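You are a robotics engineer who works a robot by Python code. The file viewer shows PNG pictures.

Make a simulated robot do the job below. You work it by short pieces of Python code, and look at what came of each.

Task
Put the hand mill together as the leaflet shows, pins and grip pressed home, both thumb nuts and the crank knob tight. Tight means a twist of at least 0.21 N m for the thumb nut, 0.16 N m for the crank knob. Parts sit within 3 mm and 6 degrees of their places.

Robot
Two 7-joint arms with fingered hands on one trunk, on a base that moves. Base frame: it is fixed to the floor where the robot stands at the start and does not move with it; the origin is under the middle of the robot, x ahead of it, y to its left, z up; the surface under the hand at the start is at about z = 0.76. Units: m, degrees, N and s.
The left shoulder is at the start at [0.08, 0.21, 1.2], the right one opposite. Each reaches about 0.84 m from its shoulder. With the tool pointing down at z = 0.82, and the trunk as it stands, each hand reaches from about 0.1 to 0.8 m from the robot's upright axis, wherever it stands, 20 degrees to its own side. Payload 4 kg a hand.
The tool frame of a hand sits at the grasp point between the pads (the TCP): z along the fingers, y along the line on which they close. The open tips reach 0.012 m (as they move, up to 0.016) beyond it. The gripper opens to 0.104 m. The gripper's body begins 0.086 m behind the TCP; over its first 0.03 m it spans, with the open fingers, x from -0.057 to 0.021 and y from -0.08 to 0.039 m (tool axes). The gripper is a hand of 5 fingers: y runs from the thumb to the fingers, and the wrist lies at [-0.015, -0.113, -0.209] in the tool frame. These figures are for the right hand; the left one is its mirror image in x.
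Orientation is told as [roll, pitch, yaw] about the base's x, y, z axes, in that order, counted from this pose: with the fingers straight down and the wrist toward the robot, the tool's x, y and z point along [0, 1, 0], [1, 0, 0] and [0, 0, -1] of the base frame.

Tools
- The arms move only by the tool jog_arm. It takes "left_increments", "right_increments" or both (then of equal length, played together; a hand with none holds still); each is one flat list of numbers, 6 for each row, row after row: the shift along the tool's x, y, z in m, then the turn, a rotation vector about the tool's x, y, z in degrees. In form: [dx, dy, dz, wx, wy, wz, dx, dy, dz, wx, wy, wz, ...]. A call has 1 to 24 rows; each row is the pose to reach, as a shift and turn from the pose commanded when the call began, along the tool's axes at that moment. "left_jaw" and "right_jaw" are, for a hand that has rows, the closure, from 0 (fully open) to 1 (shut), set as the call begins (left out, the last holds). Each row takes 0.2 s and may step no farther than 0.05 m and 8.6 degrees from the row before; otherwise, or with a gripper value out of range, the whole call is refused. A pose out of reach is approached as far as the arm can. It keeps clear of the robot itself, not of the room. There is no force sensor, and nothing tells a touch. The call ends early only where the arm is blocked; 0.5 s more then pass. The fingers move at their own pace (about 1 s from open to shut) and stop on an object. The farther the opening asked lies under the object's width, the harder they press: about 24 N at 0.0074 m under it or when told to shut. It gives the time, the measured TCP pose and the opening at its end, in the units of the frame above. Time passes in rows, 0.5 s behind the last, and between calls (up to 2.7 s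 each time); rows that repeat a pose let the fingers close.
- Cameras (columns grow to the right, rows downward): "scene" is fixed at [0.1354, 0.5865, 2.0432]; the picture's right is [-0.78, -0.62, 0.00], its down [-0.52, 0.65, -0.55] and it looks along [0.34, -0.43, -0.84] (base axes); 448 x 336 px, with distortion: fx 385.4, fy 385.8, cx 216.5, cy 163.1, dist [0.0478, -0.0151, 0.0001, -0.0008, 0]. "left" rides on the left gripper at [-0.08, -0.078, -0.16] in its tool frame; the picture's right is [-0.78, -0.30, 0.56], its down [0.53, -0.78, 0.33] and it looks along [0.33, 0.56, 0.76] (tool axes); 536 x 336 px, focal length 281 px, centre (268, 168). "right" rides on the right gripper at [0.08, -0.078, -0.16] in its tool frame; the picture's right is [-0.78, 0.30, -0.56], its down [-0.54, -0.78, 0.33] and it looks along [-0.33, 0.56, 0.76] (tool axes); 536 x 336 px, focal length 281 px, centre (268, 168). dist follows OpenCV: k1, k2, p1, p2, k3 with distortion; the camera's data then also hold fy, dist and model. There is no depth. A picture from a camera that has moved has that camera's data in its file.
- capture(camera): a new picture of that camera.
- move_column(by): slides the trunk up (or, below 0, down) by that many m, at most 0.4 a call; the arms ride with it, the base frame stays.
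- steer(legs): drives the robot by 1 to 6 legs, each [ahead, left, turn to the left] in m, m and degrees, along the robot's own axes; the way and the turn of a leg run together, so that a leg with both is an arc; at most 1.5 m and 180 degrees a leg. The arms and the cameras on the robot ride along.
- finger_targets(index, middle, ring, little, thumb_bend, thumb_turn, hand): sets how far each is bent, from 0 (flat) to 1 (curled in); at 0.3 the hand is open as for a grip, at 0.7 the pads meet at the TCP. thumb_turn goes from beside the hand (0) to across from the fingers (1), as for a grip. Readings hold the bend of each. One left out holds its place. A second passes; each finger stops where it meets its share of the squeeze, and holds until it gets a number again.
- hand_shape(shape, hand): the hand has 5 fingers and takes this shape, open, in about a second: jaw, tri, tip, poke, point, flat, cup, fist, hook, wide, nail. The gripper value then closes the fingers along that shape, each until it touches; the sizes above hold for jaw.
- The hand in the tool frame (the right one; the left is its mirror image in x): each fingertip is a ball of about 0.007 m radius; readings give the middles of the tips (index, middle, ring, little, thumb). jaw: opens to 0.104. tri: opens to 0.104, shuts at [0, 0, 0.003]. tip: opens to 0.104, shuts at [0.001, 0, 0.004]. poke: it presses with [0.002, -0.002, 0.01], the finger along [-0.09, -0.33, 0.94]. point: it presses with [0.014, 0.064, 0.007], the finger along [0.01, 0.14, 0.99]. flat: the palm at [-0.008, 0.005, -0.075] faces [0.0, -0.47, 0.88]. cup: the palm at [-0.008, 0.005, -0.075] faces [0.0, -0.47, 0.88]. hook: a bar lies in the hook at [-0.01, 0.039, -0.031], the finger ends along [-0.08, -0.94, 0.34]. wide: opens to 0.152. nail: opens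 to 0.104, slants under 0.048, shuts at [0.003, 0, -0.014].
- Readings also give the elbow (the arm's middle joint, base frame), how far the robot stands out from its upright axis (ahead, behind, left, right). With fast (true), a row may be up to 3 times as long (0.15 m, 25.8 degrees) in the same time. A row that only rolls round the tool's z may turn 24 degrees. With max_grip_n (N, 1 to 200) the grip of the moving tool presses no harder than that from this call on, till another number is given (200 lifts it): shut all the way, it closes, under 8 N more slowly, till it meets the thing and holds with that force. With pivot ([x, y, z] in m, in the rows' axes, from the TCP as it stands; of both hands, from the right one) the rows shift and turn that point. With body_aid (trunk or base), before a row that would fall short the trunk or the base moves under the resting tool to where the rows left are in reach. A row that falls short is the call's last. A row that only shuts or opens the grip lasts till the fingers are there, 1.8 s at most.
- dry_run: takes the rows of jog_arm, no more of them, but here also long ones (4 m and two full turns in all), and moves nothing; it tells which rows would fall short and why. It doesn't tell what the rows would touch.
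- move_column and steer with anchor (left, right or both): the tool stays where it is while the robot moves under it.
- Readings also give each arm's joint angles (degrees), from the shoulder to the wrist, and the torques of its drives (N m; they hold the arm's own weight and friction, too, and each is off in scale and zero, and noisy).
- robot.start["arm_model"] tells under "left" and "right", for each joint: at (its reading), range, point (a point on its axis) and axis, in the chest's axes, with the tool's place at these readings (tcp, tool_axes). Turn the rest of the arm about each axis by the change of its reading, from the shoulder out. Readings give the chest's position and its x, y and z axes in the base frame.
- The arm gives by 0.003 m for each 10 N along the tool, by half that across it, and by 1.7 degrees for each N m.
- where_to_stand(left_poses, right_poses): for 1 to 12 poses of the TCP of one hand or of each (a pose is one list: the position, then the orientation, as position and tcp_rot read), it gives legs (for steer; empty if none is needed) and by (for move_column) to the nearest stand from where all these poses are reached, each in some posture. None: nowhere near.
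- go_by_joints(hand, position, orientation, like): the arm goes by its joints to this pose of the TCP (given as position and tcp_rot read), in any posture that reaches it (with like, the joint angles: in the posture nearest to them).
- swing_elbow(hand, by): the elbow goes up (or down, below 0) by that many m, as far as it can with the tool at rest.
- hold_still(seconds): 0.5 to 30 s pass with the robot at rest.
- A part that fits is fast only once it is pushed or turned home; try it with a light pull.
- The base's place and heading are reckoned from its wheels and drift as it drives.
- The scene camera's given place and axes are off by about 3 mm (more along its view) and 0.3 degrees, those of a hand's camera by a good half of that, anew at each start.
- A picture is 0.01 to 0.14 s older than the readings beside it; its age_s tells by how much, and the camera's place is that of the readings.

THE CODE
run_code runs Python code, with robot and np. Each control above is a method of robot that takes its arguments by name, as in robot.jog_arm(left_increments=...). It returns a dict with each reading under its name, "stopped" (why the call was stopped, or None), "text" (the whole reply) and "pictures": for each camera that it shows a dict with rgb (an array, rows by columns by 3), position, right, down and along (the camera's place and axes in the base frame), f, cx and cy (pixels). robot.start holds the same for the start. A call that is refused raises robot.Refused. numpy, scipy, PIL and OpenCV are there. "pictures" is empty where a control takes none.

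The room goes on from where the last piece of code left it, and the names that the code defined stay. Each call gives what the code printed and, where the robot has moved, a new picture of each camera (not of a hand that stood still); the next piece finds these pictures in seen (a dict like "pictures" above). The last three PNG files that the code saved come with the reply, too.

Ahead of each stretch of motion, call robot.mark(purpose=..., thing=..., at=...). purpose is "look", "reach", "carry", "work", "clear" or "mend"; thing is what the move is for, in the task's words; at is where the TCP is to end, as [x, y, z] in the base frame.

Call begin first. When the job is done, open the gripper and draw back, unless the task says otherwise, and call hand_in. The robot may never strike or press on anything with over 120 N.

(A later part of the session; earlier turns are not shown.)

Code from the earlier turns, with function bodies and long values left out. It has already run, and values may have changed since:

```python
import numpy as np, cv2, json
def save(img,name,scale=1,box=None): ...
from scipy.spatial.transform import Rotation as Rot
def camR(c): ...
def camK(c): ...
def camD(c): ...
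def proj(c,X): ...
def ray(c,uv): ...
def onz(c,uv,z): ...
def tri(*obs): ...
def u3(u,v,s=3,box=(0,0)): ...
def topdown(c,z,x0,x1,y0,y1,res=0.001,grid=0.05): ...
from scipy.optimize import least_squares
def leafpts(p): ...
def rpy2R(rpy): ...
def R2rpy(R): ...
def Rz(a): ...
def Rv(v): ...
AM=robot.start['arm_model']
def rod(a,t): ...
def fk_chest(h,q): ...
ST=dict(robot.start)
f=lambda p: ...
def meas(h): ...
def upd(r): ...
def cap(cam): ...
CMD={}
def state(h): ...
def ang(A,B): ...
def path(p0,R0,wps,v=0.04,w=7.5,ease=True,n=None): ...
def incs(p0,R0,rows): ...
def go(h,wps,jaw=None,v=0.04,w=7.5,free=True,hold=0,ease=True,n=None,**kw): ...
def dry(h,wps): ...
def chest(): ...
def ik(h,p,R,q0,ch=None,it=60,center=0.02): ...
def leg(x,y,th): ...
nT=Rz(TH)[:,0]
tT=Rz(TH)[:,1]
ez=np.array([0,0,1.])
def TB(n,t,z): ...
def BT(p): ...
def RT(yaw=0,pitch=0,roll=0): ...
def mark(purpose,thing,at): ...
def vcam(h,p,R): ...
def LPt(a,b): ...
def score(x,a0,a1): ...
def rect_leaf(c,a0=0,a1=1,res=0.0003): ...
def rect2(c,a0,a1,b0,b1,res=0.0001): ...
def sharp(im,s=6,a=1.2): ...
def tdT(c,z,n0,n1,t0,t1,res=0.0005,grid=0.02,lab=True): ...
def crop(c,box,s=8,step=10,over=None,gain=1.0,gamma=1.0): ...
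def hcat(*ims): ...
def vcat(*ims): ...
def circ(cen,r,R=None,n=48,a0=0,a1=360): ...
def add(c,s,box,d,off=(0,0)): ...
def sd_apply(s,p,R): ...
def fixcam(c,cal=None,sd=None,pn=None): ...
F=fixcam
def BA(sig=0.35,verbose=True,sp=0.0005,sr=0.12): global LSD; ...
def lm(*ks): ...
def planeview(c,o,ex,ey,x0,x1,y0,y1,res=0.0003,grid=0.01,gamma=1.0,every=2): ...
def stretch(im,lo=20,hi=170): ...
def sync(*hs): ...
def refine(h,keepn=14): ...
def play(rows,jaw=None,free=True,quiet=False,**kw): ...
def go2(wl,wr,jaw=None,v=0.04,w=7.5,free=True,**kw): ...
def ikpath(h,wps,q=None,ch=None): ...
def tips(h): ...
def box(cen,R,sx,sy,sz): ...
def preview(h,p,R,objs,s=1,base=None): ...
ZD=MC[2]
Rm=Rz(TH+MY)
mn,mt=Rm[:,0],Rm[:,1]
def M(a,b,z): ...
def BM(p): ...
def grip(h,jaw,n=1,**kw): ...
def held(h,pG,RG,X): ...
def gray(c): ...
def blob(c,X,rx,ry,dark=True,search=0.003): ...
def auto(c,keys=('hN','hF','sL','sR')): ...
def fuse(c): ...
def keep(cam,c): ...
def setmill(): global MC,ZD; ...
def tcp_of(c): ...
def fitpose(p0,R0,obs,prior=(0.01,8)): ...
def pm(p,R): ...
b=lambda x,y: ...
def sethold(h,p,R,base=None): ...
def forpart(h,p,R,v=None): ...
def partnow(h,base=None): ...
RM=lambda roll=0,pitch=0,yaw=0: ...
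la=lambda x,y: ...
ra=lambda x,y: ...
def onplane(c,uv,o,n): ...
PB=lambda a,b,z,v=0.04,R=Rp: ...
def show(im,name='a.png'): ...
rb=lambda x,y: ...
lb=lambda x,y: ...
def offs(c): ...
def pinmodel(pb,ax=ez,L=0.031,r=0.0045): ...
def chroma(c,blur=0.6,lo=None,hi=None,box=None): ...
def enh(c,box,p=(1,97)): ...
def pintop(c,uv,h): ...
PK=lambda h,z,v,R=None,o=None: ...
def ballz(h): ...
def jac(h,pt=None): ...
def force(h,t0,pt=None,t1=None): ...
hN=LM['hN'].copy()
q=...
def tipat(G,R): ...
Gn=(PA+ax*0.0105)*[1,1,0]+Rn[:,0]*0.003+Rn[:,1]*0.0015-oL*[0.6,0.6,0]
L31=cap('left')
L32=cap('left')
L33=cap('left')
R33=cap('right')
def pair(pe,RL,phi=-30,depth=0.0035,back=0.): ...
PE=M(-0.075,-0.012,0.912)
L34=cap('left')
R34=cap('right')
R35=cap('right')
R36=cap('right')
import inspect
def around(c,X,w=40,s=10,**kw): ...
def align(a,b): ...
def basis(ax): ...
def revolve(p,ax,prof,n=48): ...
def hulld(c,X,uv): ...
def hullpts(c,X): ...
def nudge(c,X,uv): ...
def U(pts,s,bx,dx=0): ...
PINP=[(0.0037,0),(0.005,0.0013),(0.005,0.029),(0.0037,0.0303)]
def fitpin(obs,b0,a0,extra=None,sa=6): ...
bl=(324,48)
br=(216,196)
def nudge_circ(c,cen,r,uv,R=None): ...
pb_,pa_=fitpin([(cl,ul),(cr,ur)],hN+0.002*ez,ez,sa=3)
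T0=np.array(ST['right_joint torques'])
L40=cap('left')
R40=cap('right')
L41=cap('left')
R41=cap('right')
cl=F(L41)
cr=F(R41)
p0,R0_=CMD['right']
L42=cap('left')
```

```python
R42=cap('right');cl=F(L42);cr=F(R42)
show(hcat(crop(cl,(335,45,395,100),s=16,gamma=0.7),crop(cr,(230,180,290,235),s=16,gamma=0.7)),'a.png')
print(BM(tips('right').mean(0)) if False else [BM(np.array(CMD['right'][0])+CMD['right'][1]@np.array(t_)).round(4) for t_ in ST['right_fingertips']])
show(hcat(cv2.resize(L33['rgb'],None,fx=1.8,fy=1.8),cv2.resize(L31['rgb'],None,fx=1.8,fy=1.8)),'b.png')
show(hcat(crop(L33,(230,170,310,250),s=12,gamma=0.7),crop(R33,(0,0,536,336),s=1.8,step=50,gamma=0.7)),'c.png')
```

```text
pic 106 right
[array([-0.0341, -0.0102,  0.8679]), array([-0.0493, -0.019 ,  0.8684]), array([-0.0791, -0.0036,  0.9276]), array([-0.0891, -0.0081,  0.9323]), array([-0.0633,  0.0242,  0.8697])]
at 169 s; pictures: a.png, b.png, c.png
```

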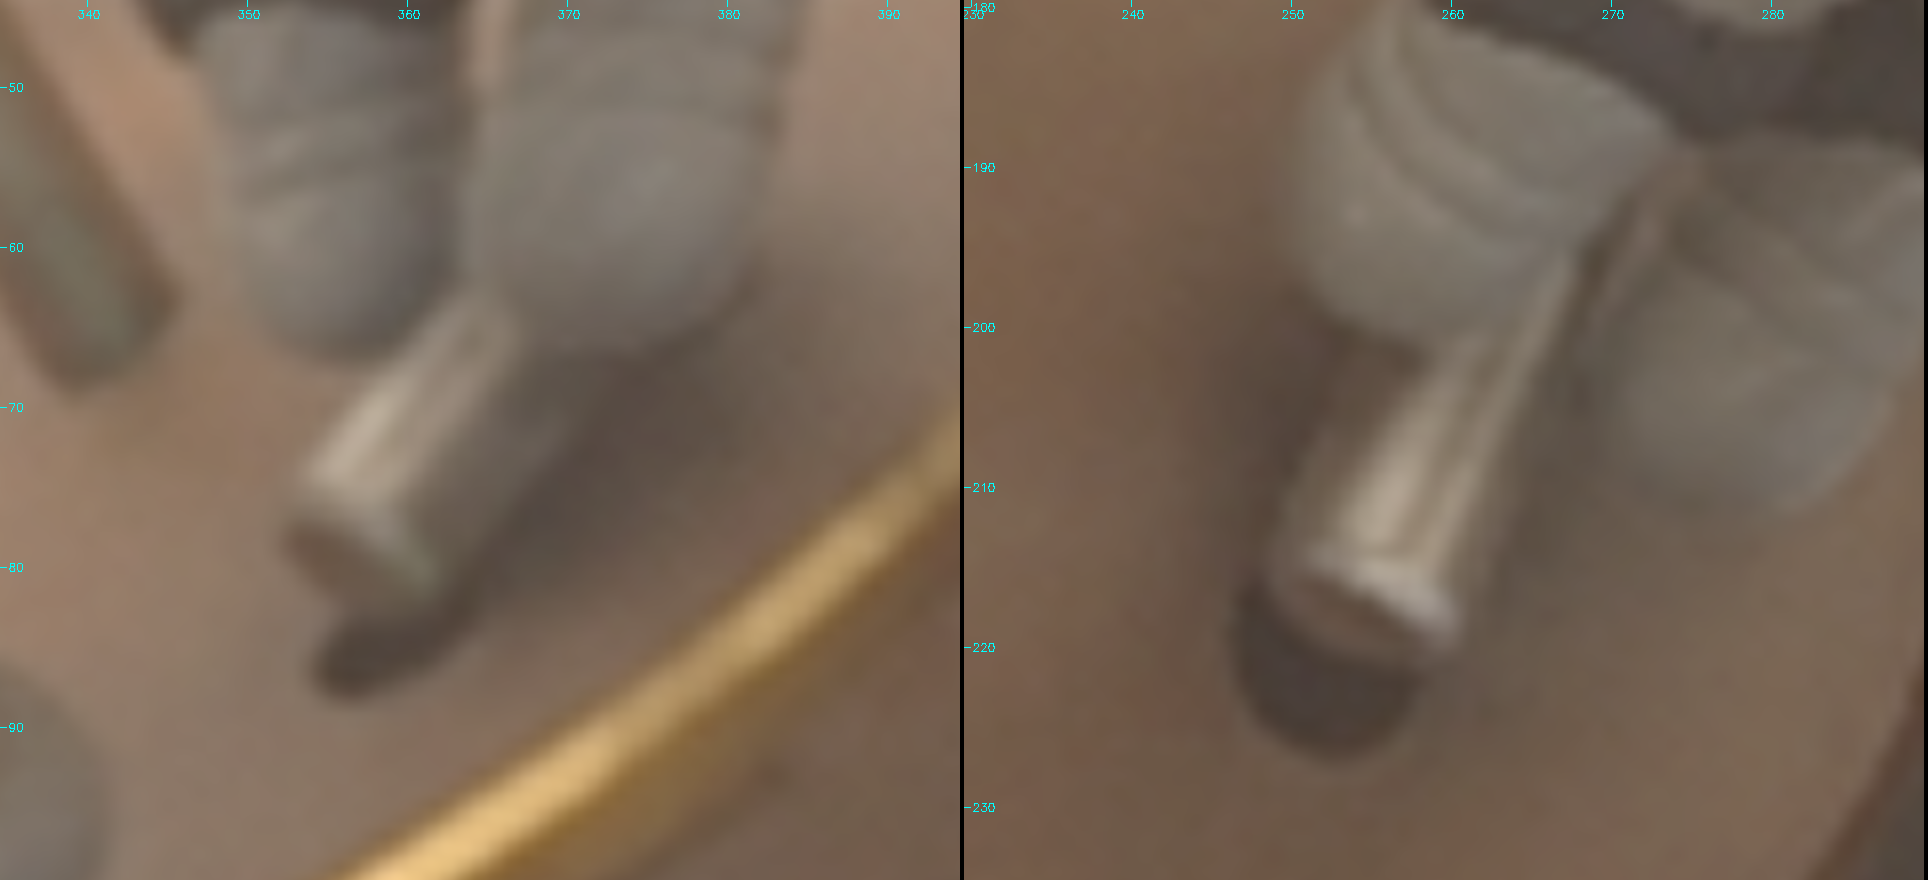

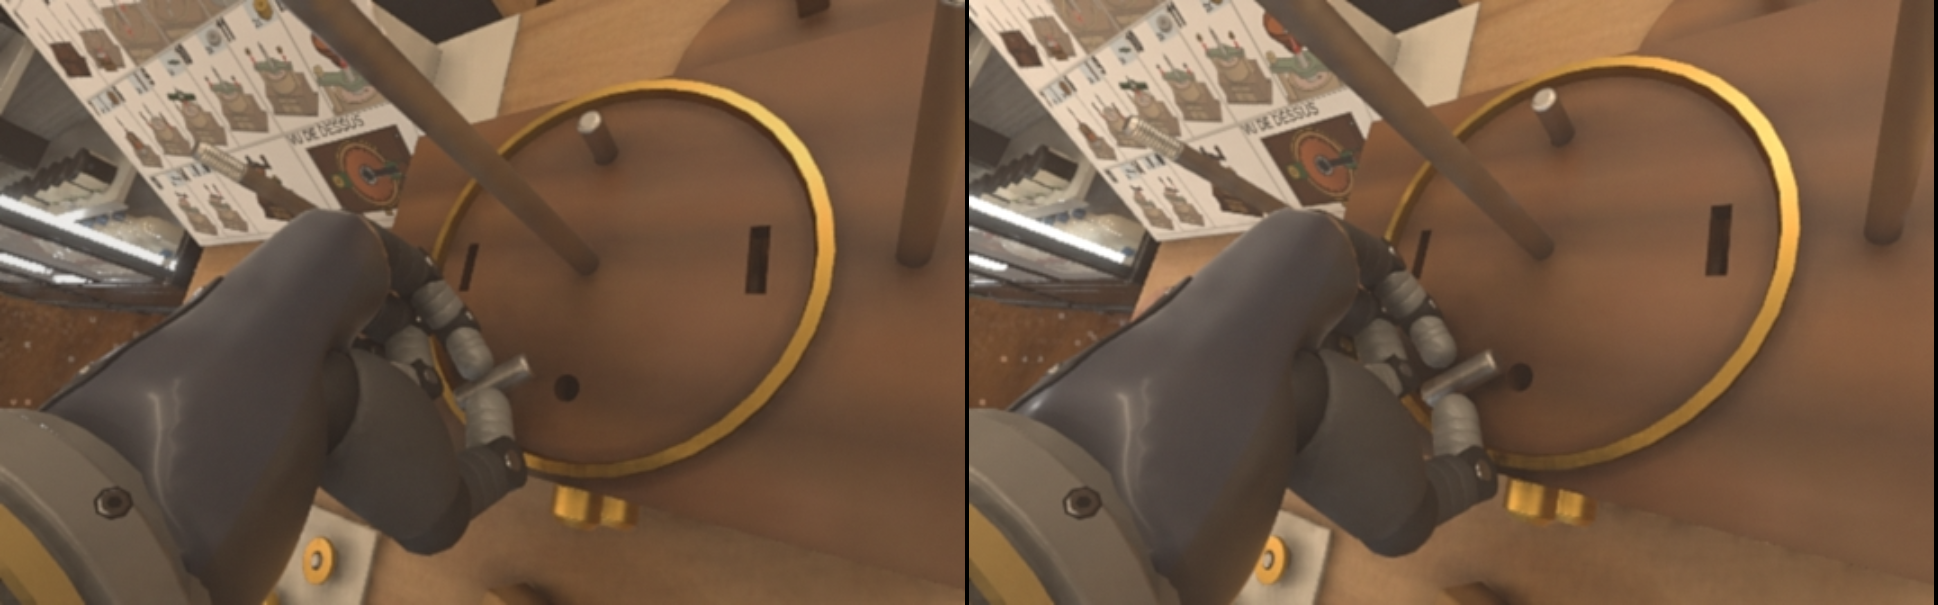

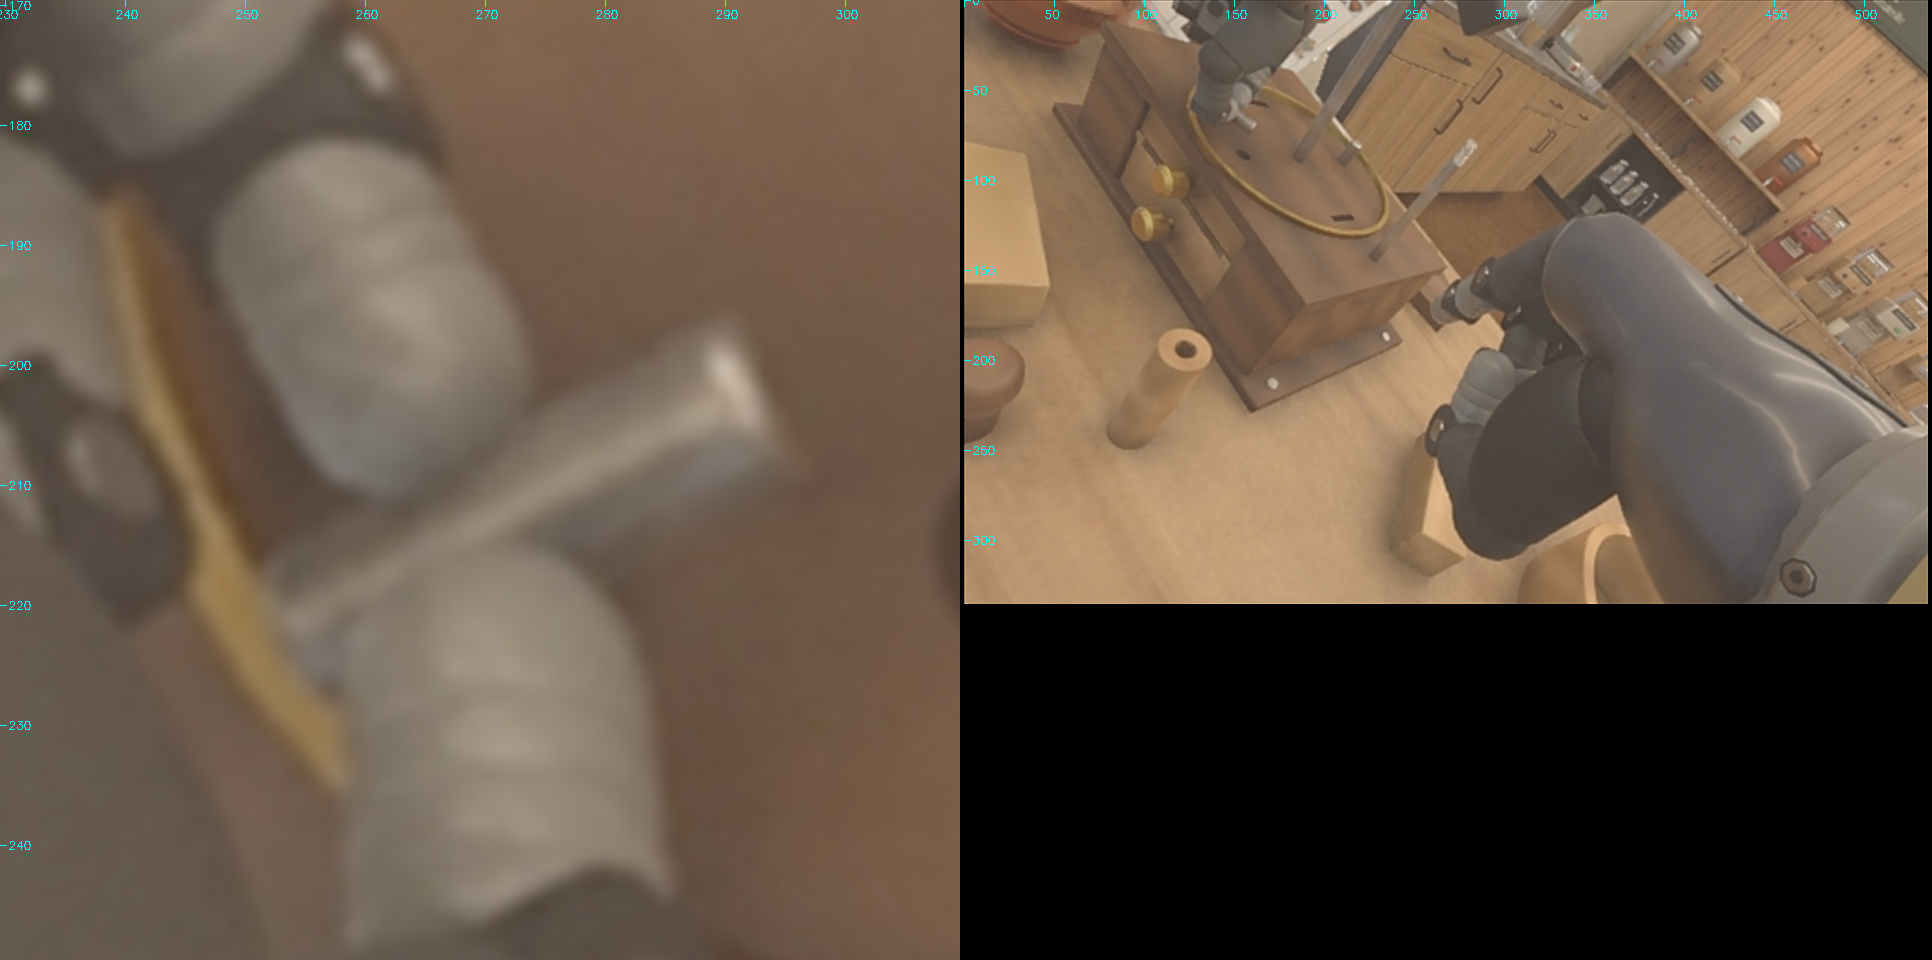

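```python
bl=(335,45);br=(230,180)
cl=nudge_circ(F(L42),hN,0.005,U([(312,675),(345,700),(410,680),(470,625),(335,625)],16,bl))
cr=nudge_circ(F(R42),hN,0.005,U([(1230,630),(1255,720),(1330,762),(1400,730),(1422,685),(1245,580)],16,br,964))
ul=U([(283,535),(330,440),(430,310),(300,580),(350,612),(420,615),(500,530),(570,440)],16,bl)
ur=U([(1268,570),(1300,470),(1335,370),(1300,635),(1380,660),(1450,650),(1490,560),(1540,440)],16,br,964)
def fitlying(obs,b0,yaw0,z=None):
    def f(x):
        b=b0+x[:3]*1e-3;a=np.cos(np.radians(x[3]))*mn+np.sin(np.radians(x[3]))*mt
        X=revolve(b,a,[(r-0.0002,z) for r,z in PINP])
        return np.concatenate([hulld(c,X,u)/0.4 for c,u in obs]+[x[:2]/10,[x[2]/0.5]])
    s=least_squares(f,np.array([0,0,0,yaw0]),method='lm');x=s.x;print(s.fun.round(1))
    return b0+x[:3]*1e-3,x[3]
pf_,yw_=fitlying([(cl,ul),(cr,ur)],hN+0.005*ez,-60)
pa_=np.cos(np.radians(yw_))*mn+np.sin(np.radians(yw_))*mt
print(BM(pf_),yw_)
X=revolve(pf_,pa_,PINP)
show(hcat(crop(cl,(335,45,395,100),s=16,gamma=0.7,over=[hullpts(cl,X)]),crop(cr,(230,180,290,235),s=16,gamma=0.7,over=[hullpts(cr,X)])),'a.png')
for nm_,c_ in [('L31',L31),('L32',L32),('L33',L33),('R33',R33),('L34',L34),('R34',R34),('R35',R35),('R36',R36)]:
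    p_,R_=tcp_of(F(c_));print(nm_,BM(p_).round(4),(Rm.T@R_).round(2).T.tolist())
print(BM(Gn),BM(PE),ZD)
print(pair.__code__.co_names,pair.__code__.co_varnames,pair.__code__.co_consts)
import dis;dis.dis(pair)
```

```text
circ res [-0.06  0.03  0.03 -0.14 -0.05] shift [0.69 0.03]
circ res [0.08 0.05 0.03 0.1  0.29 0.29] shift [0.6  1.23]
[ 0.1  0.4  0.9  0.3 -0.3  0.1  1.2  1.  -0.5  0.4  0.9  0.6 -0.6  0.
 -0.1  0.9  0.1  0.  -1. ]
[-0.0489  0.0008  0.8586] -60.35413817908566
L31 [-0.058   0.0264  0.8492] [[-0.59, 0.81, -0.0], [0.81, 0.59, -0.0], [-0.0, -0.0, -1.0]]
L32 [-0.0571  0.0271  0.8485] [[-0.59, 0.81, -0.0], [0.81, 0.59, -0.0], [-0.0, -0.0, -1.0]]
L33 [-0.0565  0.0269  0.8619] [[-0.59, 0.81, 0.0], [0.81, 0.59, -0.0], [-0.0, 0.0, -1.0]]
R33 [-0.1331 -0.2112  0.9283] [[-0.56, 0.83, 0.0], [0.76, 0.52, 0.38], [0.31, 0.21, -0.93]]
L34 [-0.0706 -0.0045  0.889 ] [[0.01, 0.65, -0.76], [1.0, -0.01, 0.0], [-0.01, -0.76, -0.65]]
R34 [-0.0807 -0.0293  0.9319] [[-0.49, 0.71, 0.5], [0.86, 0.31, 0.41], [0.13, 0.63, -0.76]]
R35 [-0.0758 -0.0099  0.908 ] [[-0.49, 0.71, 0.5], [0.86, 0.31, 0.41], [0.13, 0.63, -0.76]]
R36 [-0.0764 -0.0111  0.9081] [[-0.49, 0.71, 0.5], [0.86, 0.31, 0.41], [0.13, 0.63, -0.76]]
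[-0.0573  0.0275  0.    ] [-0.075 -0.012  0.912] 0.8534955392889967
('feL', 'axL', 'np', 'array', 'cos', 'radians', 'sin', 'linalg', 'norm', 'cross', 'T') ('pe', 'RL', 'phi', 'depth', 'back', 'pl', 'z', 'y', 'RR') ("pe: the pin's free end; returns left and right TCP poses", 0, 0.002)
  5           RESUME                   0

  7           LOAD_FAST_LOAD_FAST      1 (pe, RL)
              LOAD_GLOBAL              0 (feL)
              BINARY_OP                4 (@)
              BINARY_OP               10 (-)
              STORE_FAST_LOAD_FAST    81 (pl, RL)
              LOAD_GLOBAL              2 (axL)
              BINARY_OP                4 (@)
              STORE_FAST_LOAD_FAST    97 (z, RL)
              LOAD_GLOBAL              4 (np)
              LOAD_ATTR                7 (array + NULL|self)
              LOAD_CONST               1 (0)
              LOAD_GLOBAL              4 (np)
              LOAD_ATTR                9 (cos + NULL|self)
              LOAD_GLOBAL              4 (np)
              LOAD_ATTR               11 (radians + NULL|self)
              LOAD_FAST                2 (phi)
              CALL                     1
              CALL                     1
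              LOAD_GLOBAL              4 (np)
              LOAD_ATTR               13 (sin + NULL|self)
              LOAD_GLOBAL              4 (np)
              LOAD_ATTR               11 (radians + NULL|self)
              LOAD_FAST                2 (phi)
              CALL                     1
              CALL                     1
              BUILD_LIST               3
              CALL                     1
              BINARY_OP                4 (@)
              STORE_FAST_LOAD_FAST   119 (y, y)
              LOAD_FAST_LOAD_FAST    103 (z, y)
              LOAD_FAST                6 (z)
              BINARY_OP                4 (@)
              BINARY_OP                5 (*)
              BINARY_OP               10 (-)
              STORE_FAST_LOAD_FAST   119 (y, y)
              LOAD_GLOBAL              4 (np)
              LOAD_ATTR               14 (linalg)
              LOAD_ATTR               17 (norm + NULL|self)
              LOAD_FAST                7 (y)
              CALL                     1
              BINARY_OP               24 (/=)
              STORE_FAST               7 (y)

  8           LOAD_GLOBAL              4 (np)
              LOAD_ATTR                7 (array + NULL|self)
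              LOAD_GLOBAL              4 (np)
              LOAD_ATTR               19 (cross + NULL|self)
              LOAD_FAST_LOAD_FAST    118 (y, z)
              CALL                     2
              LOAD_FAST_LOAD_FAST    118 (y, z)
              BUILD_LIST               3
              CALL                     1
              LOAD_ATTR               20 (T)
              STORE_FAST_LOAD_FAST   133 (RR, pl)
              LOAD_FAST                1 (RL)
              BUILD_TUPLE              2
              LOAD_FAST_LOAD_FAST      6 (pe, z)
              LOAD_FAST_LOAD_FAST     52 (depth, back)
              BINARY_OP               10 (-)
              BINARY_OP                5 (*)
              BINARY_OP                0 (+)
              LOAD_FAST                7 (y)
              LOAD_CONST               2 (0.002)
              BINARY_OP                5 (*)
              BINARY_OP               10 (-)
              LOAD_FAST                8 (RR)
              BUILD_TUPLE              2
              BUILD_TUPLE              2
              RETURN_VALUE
at 169 s; pictures: a.png
```

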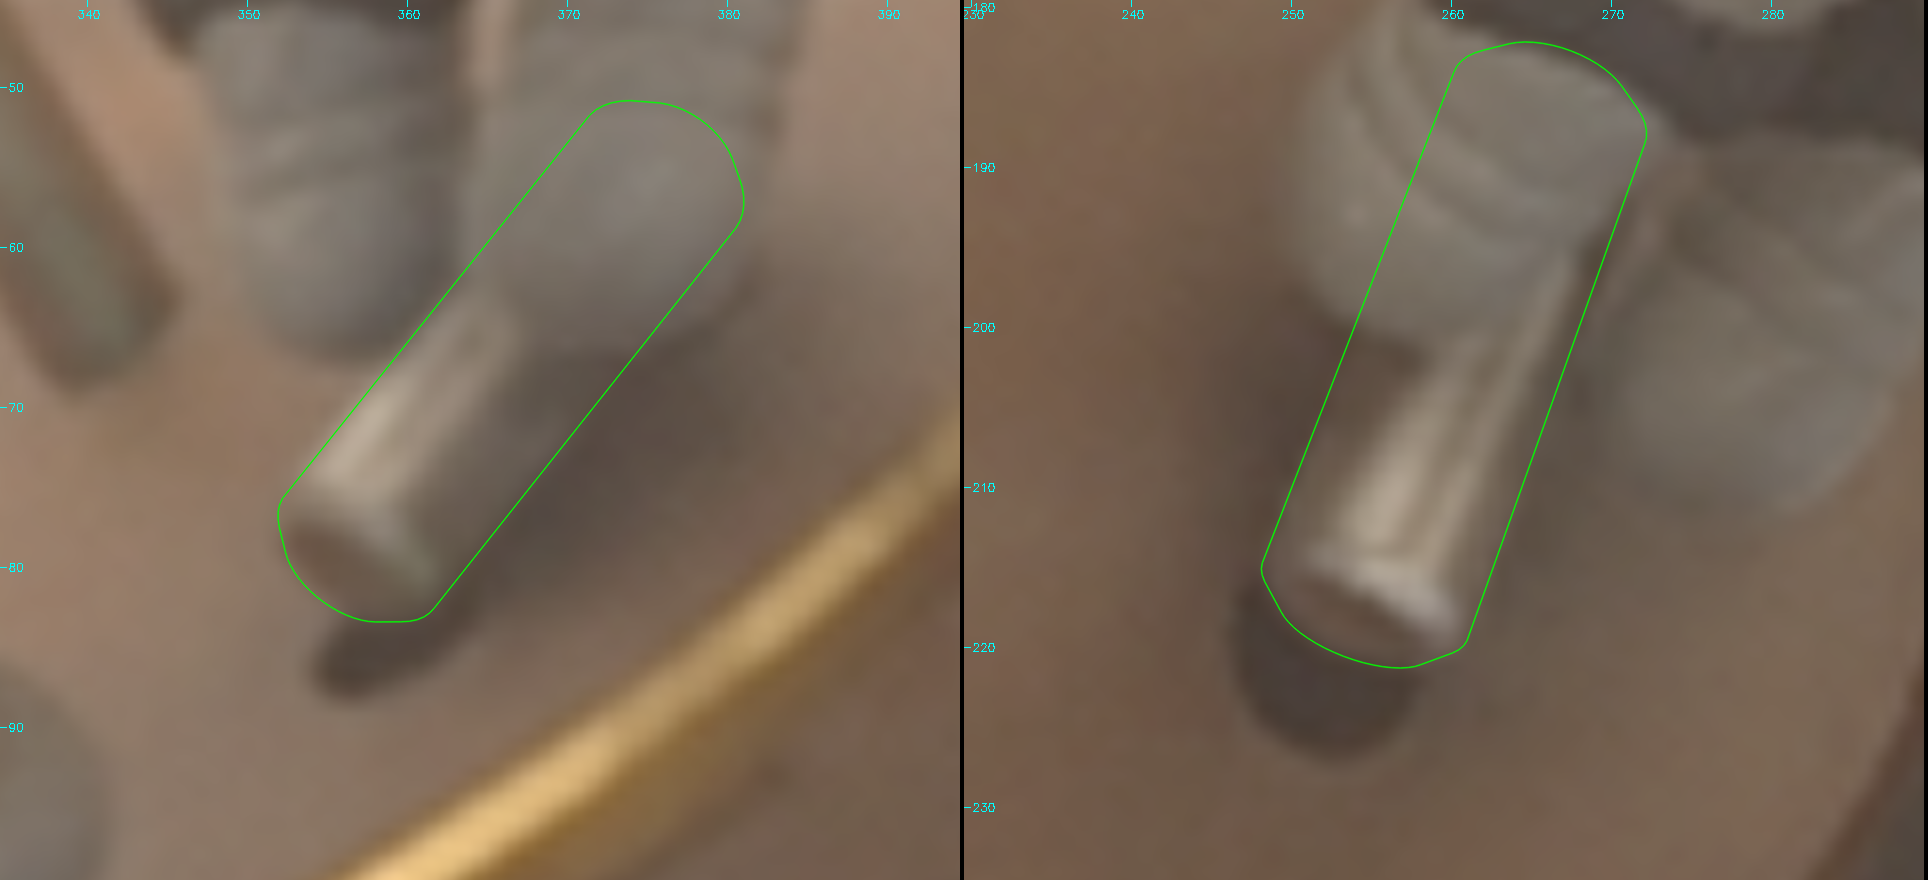

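```python
p0,R0_=CMD['right']
mid=p0+R0_@np.array([-0.0003,0.0212,0.0044])
sethold('right',mid,np.eye(3))
Rt_=Rot.from_rotvec(R0_[:,0]*np.radians(9)).as_matrix()
th_=R0_@np.array([0,-0.044,0]);
if (Rt_@th_)[2]<th_[2]: Rt_=Rt_.T
print('thumb rises',(Rt_@th_)[2]-th_[2])
m1=mid+0.002*pa_-0.0032*ez;m2=m1-0.026*pa_
mark('mend','pin',forpart('right',m2,Rt_)[0])
T0=np.array(ST['right_joint torques'])
go('right',[forpart('right',mid+0.002*pa_,Rt_),forpart('right',m1,Rt_,0.003),forpart('right',m1-0.003*pa_,Rt_,0.003),forpart('right',m2,Rt_,0.007)],v=0.007,w=5,free=False)
print(ST['right_fingertips'],force('right',T0))
L43=cap('left');R43=cap('right')
show(hcat(crop(F(L43),(300,40,400,120),s=10,gamma=0.7),crop(F(R43),(210,160,310,240),s=10,gamma=0.7)),'a.png')
```

```text
thumb rises 0.006875684359150441
right T [0.567  0.2623 0.8741] w 0.029 err mm [ 2.  -1.6  1.4] deg [-0.1 -0.3 -0.3] t 171.1
[[0.0085, 0.0221, 0.0045], [-0.009, 0.0214, 0.0038], [-0.0255, -0.007, -0.0558], [-0.0363, -0.008, -0.0609], [-0.0006, -0.0223, 0.003]] (array([-1.4,  2.2, -4.8]), array([-0.1,  0.3, -0.2, -0.2,  0. , -0. ,  0. ]))
pic 107 left
pic 108 right
scaled 0.996
at 171 s; pictures: scene, right, a.png
```

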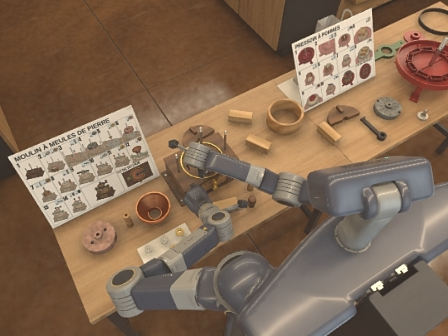

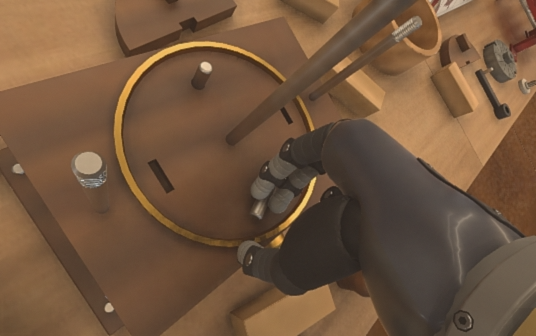

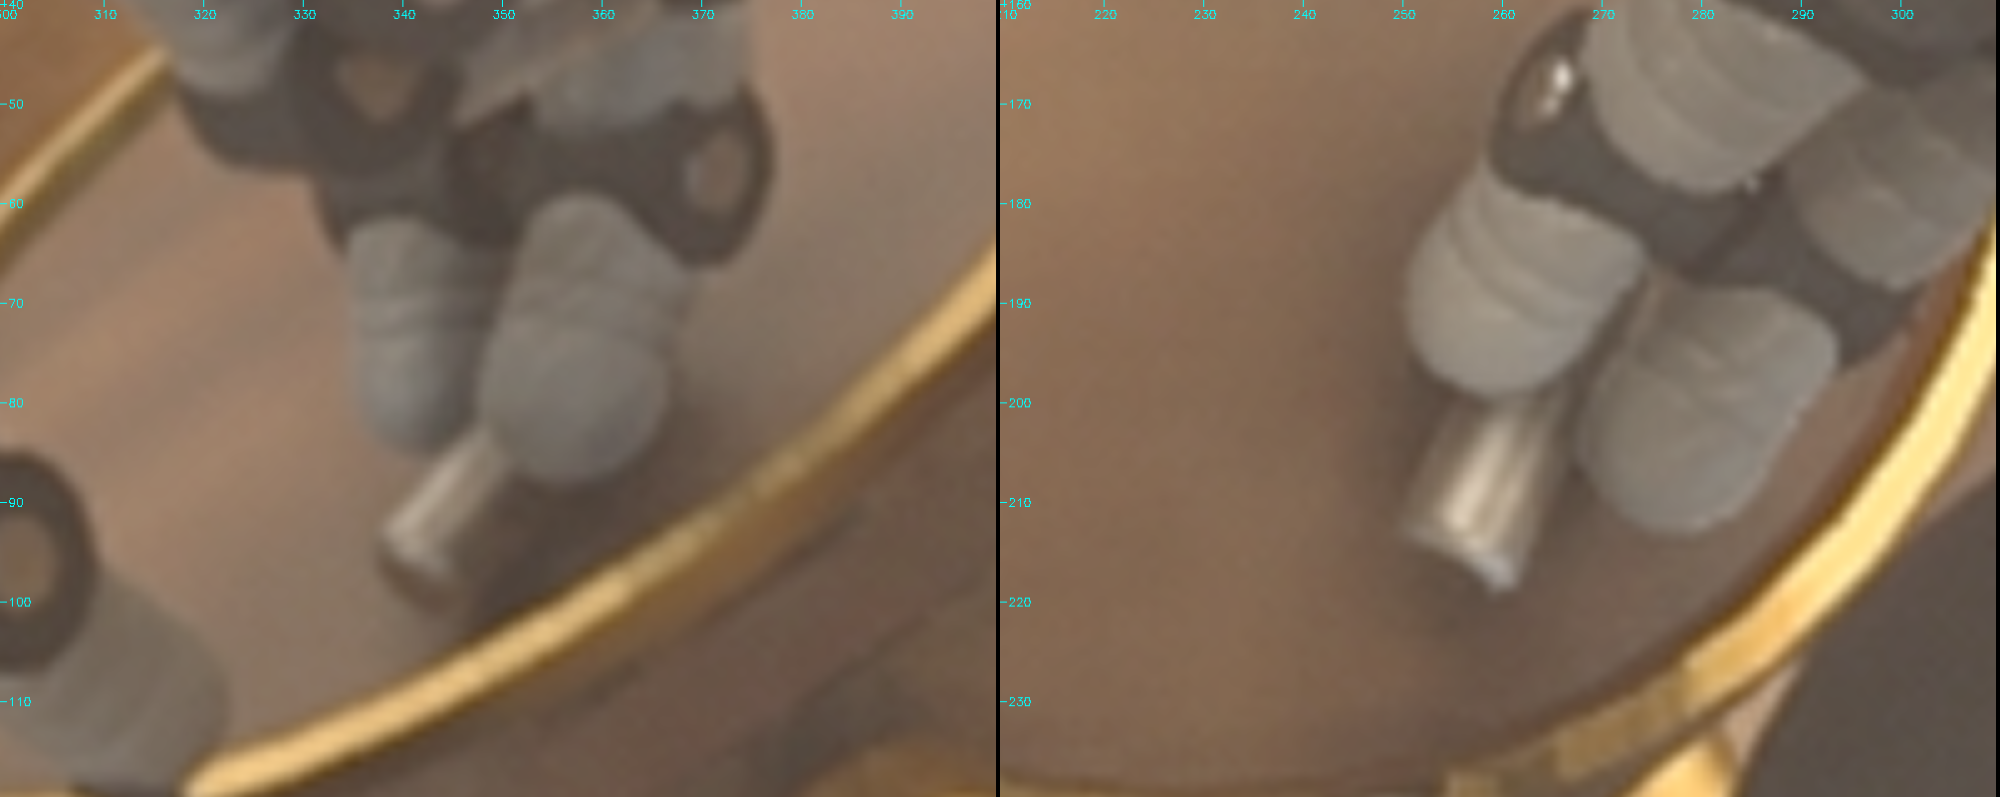

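```python
p0,R0_=CMD['right']
pRo=M(-0.133,-0.205,0.93);RRo=RT(35,-22)
wps=[(p0+0.006*ez,R0_,0.004),(p0+0.025*ez,R0_,0.015),(M(-0.10,-0.04,0.925),RT(-25,-8)),(M(-0.125,-0.13,0.93),RT(10,-16)),(pRo,RRo)]
ikpath('right',wps)
mark('mend','pin',pRo)
go('right',wps,v=0.04)
L44=cap('left');R44=cap('right')
cl=F(L44);cr=F(R44);pe_=pf_-0.011*pa_
show(hcat(around(cl,pe_,w=30,s=16,gamma=0.7),around(cr,pe_,w=30,s=16,gamma=0.7)),'a.png')
```

```text
right [0.565  0.2639 0.8787] [ -32.   55.   -9.   49.  -21. -105.   93.] err 0.0 0.0 elbow [0.29 0.14 1.01]
right [0.565  0.2639 0.8977] [ -41.   57.   12.   50.  -39. -104.   85.] err 0.1 0.0 elbow [0.27 0.17 1.02]
right [0.5292 0.1995 0.925 ] [-59.  36.  31.  90. -52. -87.  39.] err 0.0 0.0 elbow [0.16 0.16 0.95]
right [0.5052 0.1093 0.93  ] [-52.  14.  45. 117.  -5. -74.  -8.] err 0.0 0.0 elbow [0.11 0.07 0.91]
right [0.498  0.0342 0.93  ] [-11.  14.  35. 111.  40. -87. -49.] err 0.0 0.0 elbow [0.14 0.03 0.91]
right T [0.498  0.0318 0.9299] w 0.0279 err mm [-0.  -2.4 -0.1] deg [-0.1 -0.2 -0.1] t 175.3
pic 109 left
pic 110 right
box (317, 59, 377, 119) s 16
box (119, 48, 179, 108) s 16
at 175 s; pictures: scene, right, a.png
```

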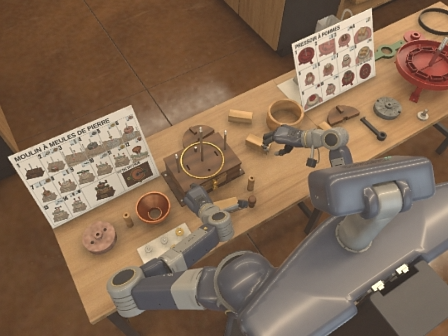

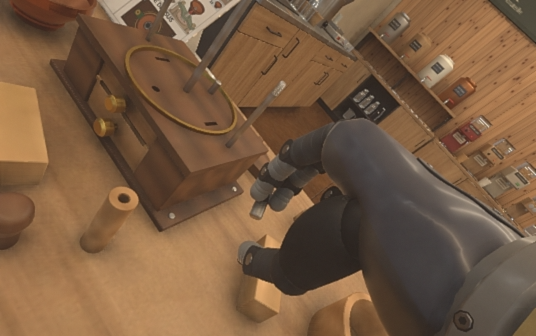

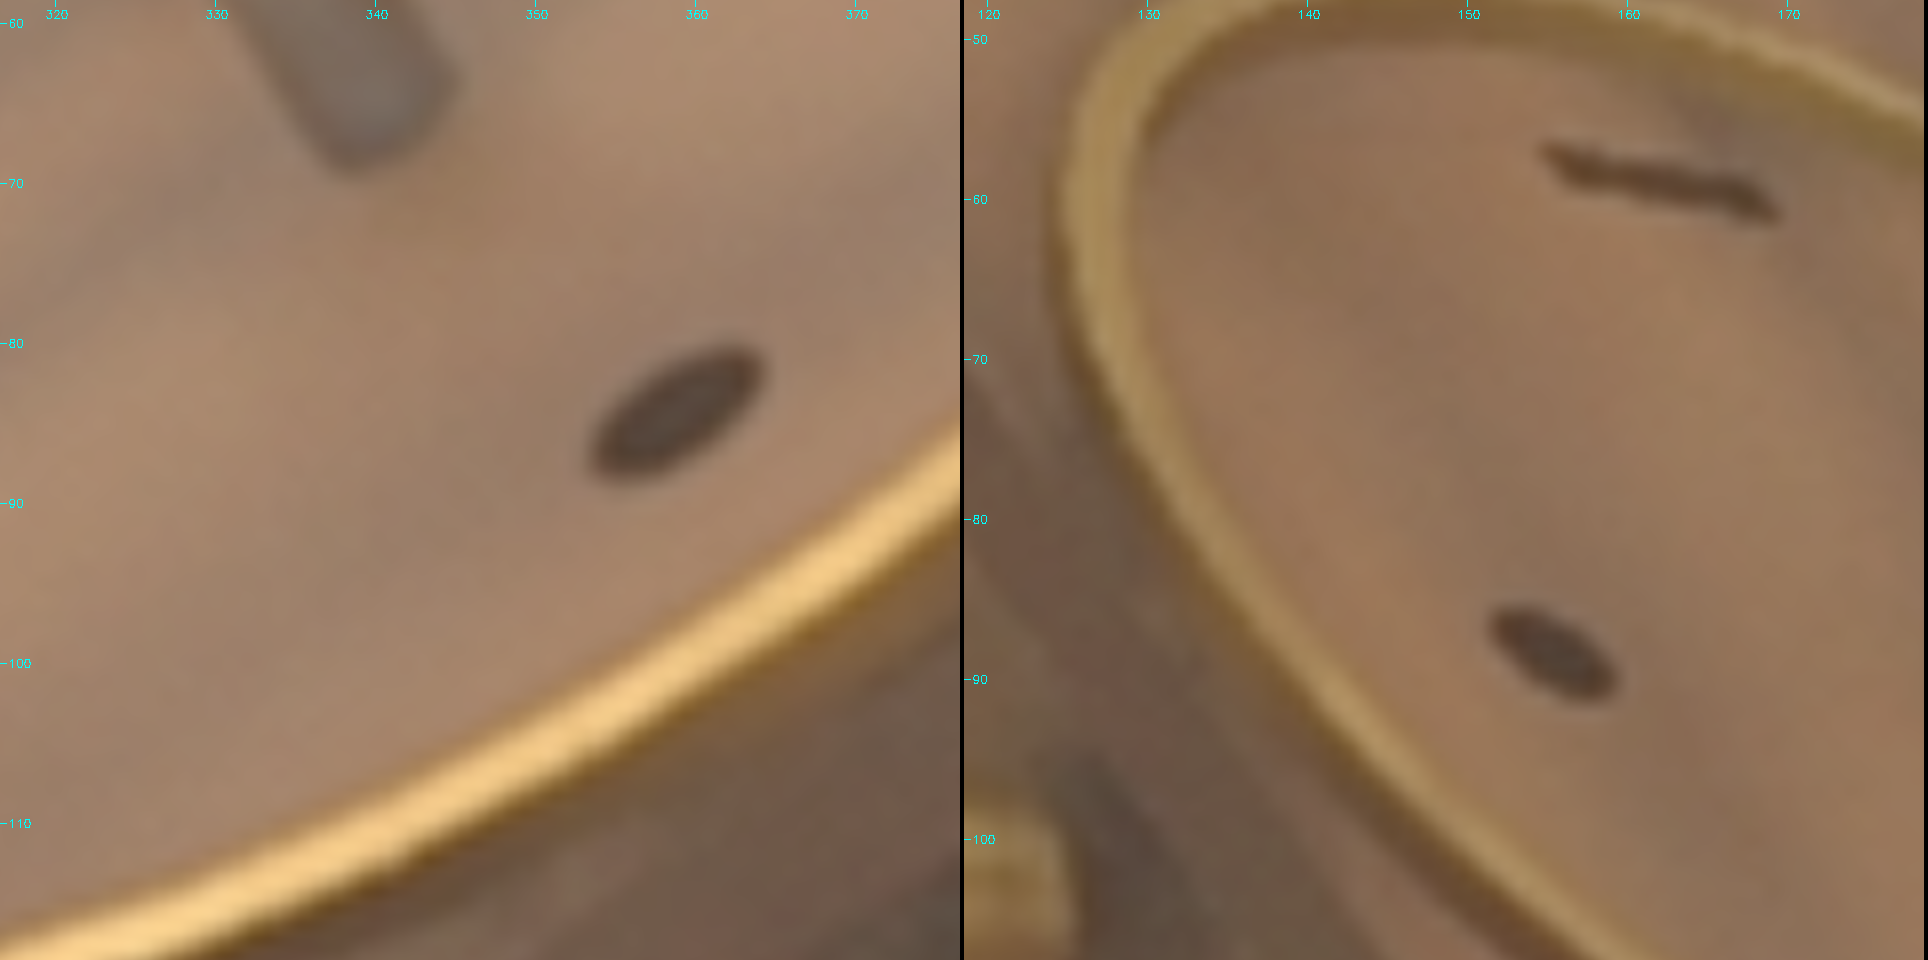

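```python
bl=(300,40);br=(210,160);s_=9.96
cl=F(L43);cr=F(R43)
ul=U([(380,555),(420,485),(455,440),(400,590),(440,612)],s_,bl)
ur=U([(1400,525),(1425,460),(1450,405),(1440,560),(1495,595),(1525,570),(1555,480)],s_,br,1000)
pf2,yw2=fitlying([(cl,ul),(cr,ur)],pf_-0.024*pa_,-60)
pa2=np.cos(np.radians(yw2))*mn+np.sin(np.radians(yw2))*mt
pR,RR=tcp_of(cr);feR=RR.T@(pf2-pR);axR=RR.T@pa2
print(BM(pf2),yw2,feR,axR)
c44=F(R44);pR4,RR4=tcp_of(c44)
X=revolve(pf2,pa2,PINP);X4=revolve(pR4+RR4@feR,RR4@axR,PINP)
show(hcat(crop(cr,(235,175,295,235),s=16,gamma=0.7,over=[hullpts(cr,X)]),crop(c44,(235,175,295,235),s=16,gamma=0.7,over=[hullpts(c44,X4)])),'a.png')
print(ST['right_fingertips'],ST['right_bend'])
for h in ['left','right']: print([j['range'] for j in AM[h]['joints']] if 'joints' in AM[h] else AM[h].keys())
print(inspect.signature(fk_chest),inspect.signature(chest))
q=ik('right',*CMD['right'],np.array(ST['right_joints']) if 'right_joints' in ST else None);print(q);print(ST.keys())
```

```text
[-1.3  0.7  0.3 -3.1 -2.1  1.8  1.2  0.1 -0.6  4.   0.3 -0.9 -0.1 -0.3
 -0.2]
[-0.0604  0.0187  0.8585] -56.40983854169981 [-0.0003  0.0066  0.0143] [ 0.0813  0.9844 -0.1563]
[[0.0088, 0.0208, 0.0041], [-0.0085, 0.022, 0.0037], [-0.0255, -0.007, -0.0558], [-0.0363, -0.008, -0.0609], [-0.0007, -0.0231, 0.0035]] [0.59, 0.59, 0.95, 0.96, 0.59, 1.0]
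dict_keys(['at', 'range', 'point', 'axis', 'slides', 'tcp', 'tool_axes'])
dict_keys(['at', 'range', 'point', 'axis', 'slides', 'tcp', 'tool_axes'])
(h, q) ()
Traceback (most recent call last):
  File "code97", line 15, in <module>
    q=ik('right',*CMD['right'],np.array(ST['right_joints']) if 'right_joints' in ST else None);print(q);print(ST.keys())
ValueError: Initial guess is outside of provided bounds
at 175 s; pictures: a.png
```

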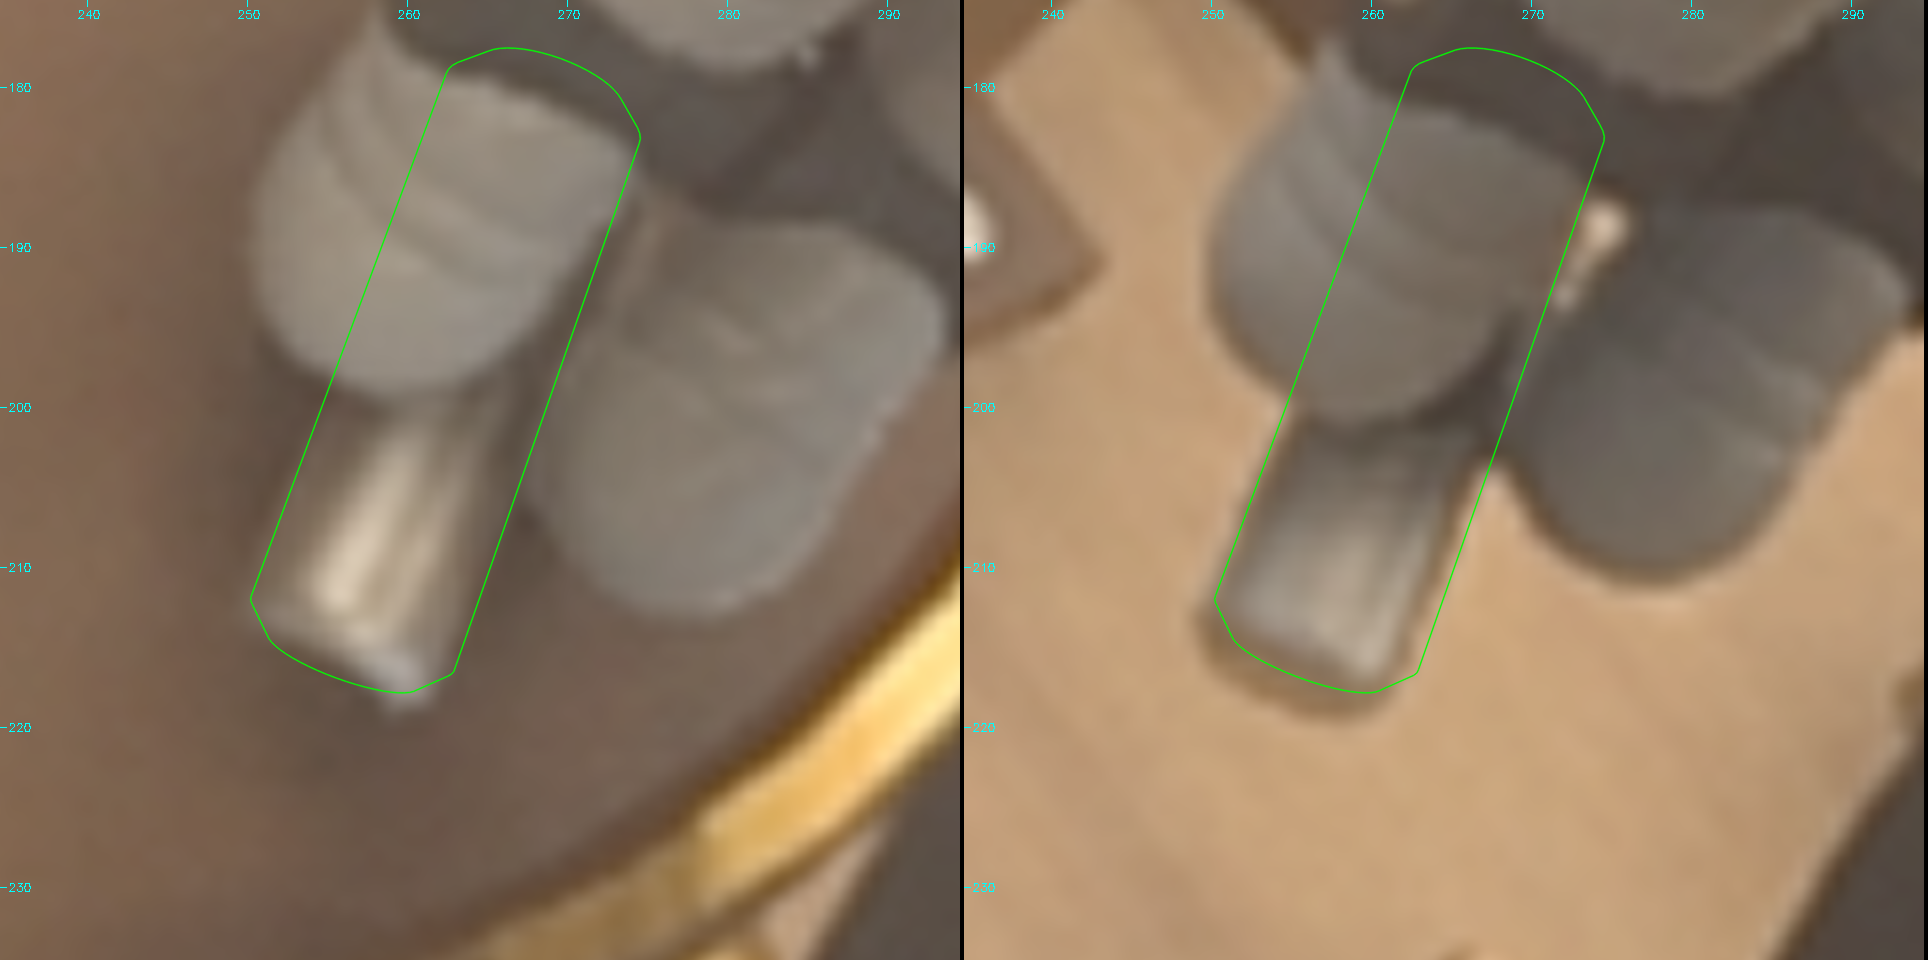

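```python
print(list(ST.keys()))
print(AM['left']['range'],AM['right']['range'])
midT=np.array([0,0.0214,0.004])
def atmid(P_,R_,v=None): return (P_-R_@midT,R_) if v is None else (P_-R_@midT,R_,v)
Pm=M(-0.051,-0.026,0.8655);yR=15
wr=[atmid(M(-0.10,-0.10,0.91),RT(25,-10)),atmid(M(-0.06,-0.035,0.888),RT(yR,0)),atmid(Pm+0.008*ez,RT(yR,3))]
fw=np.cos(np.radians(yR))*nT+np.sin(np.radians(yR))*tT
roll_=[atmid(Pm,RT(yR,3))]+[atmid(Pm-fw*0.0048*np.radians(3-a_),RT(yR,a_)) for a_ in (-10,-23,-36,-48)]
ikpath('right',wr+roll_);print(dry('right',wr+roll_)['text'][:200])
pobsL=M(-0.15,0.15,0.865);RobsL=RT(-8,-20)
ikpath('left',[(pobsL,RobsL)])
for w_ in wr+roll_: print('cam',BM(w_[0]+w_[1]@[0.08,-0.078,-0.16]).round(3),'thumb',BM(w_[0]+w_[1]@[0,-0.06,0.002]).round(3),'wrist',BM(w_[0]+w_[1]@[-0.015,-0.113,-0.209]).round(3))
print('L cam',BM(pobsL+RobsL@[-0.08,-0.078,-0.16]).round(3))
```

```text
['stopped', 'text', 't', 'left_position', 'left_tcp_rot', 'left_width', 'left_shape', 'left_bend', 'left_fingertips', 'left_joint angles', 'left_joint torques', 'left_elbow', 'right_position', 'right_tcp_rot', 'right_width', 'right_shape', 'right_bend', 'right_fingertips', 'right_joint angles', 'right_joint torques', 'right_elbow', 'trunk travel left (down, up)', 'robot x, y, heading', 'stands out', 'chest position', 'chest axes', 'pictures', 'arm_model', 'taken', "left joints allow a turn about the tool's z of", "right joints allow a turn about the tool's z of"]
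[[-107.0, 107.0], [-66.0, 124.0], [-147.0, 147.0], [2.0, 147.0], [-164.0, 164.0], [-115.0, 115.0], [-172.0, 172.0]] [[-107.0, 107.0], [-66.0, 124.0], [-147.0, 147.0], [2.0, 147.0], [-164.0, 164.0], [-115.0, 115.0], [-172.0, 172.0]]
right [0.5101 0.1304 0.9102] [ 32.  23. -48. 109.  20. -76.   0.] err 0.0 0.0 elbow [ 0.17 -0.06  0.92]
right [0.5484 0.1995 0.892 ] [ 14.  41. -53.  90.  16. -81.  29.] err 0.0 0.0 elbow [ 0.27 -0.05  0.97]
right [0.5576 0.2086 0.8786] [ 14.  47. -58.  84.  22. -79.  33.] err 0.0 0.0 elbow [ 0.29 -0.05  0.99]
right [0.5576 0.2086 0.8706] [ 15.  47. -61.  83.  23. -78.  34.] err 0.0 0.0 elbow [ 0.29 -0.06  0.99]
right [0.5559 0.2082 0.8657] [ 25.  42. -73.  92.  11. -66.  43.] err 0.0 0.0 elbow [ 0.26 -0.09  0.97]
right [0.5554 0.208  0.8608] [ 34.  34. -83.  95.  -8. -53.  50.] err 0.0 0.0 elbow [ 0.21 -0.1   0.95]
right [0.5558 0.2082 0.8562] [ 46.  25. -93.  94. -34. -39.  64.] err 0.0 0.0 elbow [ 0.16 -0.1   0.93]
right [0.5572 0.2085 0.8523] [  56.   18. -100.   88.  -71.  -29.   91.] err 0.0 0.0 elbow [ 0.13 -0.08  0.92]
every row is in reach
right fingertips at the last pose, as now bent (base frame): [[0.613, 0.008, 0.865], [0.611, -0.01, 0.865], [0.546, -0.02, 0.884], [0.54, -0.032, 0.887], [0.582, 0.002, 0.833]]
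every row is in reach
right fingertips at the last pose, as now bent (base frame): [[0.613, 0.008, 0.865], [0.611, -0.01, 0.865], [0.546, -0.02, 0.884], [0.54, -0.032, 0.887], [0.582, 0.002, 0.833]]
left [0.477 0.389 0.865] [  68.   65. -122.  117.   -6.  -51.   81.] err 0.0 0.0 elbow [0.17 0.69 1.08]
cam [-0.248 -0.079  1.054] thumb [-0.173 -0.133  0.898] wrist [-0.248 -0.183  1.096]
cam [-0.176  0.018  1.052] thumb [-0.139 -0.055  0.89 ] wrist [-0.186 -0.083  1.101]
cam [-0.159  0.029  1.042] thumb [-0.13  -0.046  0.88 ] wrist [-0.167 -0.071  1.093]
cam [-0.159  0.029  1.034] thumb [-0.13  -0.046  0.872] wrist [-0.167 -0.071  1.085]
cam [-0.194  0.02   1.01 ] thumb [-0.13  -0.046  0.853] wrist [-0.212 -0.083  1.052]
cam [-0.224  0.012  0.978] thumb [-0.126 -0.045  0.836] wrist [-0.25  -0.092  1.009]
cam [-0.245  0.007  0.94 ] thumb [-0.119 -0.043  0.819] wrist [-0.277 -0.099  0.959]
cam [-0.257  0.004  0.901] thumb [-0.109 -0.041  0.806] wrist [-0.292 -0.103  0.908]
L cam [-0.289  0.09   0.989]
at 175 s; pictures: scene
```

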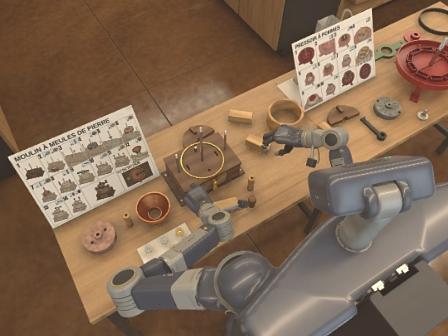

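```python
mark('mend','pin',wr[-1][0])
go2([(pobsL,RobsL)],wr[:2]+[wr[2]+(0.012,)],v=0.03,w=6)
upd(robot.finger_targets(thumb_bend=0.3,hand='right'))
print(ST['right_fingertips'],ST['right_bend'])
L45=cap('left');R45=cap('right');cl=F(L45);cr=F(R45)
pR,RR=tcp_of(cr);X=revolve(pR+RR@feR,RR@axR,PINP)
show(hcat(around(cl,Pm,w=30,s=16,gamma=0.7,over=[hullpts(cl,X)]),crop(cr,(235,175,295,235),s=16,gamma=0.7,over=[hullpts(cr,X)])),'a.png')
```

```text
left T [0.4774 0.3893 0.8644] w 0.0289 err mm [ 0.4  0.4 -0.6] deg [-0.2  0.   0.1] t 178.2
right T [0.5577 0.2093 0.8778] w 0.0292 err mm [ 0.2  0.6 -0.8] deg [ 0.   0.2 -0. ] t 178.2
[[0.0089, 0.0219, 0.0043], [-0.0085, 0.022, 0.0037], [-0.0255, -0.007, -0.0558], [-0.0363, -0.008, -0.0609], [-0.0054, -0.0556, 0.002]] [0.59, 0.58, 0.95, 0.96, 0.33, 1.0]
pic 111 left
pic 112 right
box (373, -13, 433, 46) s 16
at 180 s; pictures: scene, right, left, a.png
```

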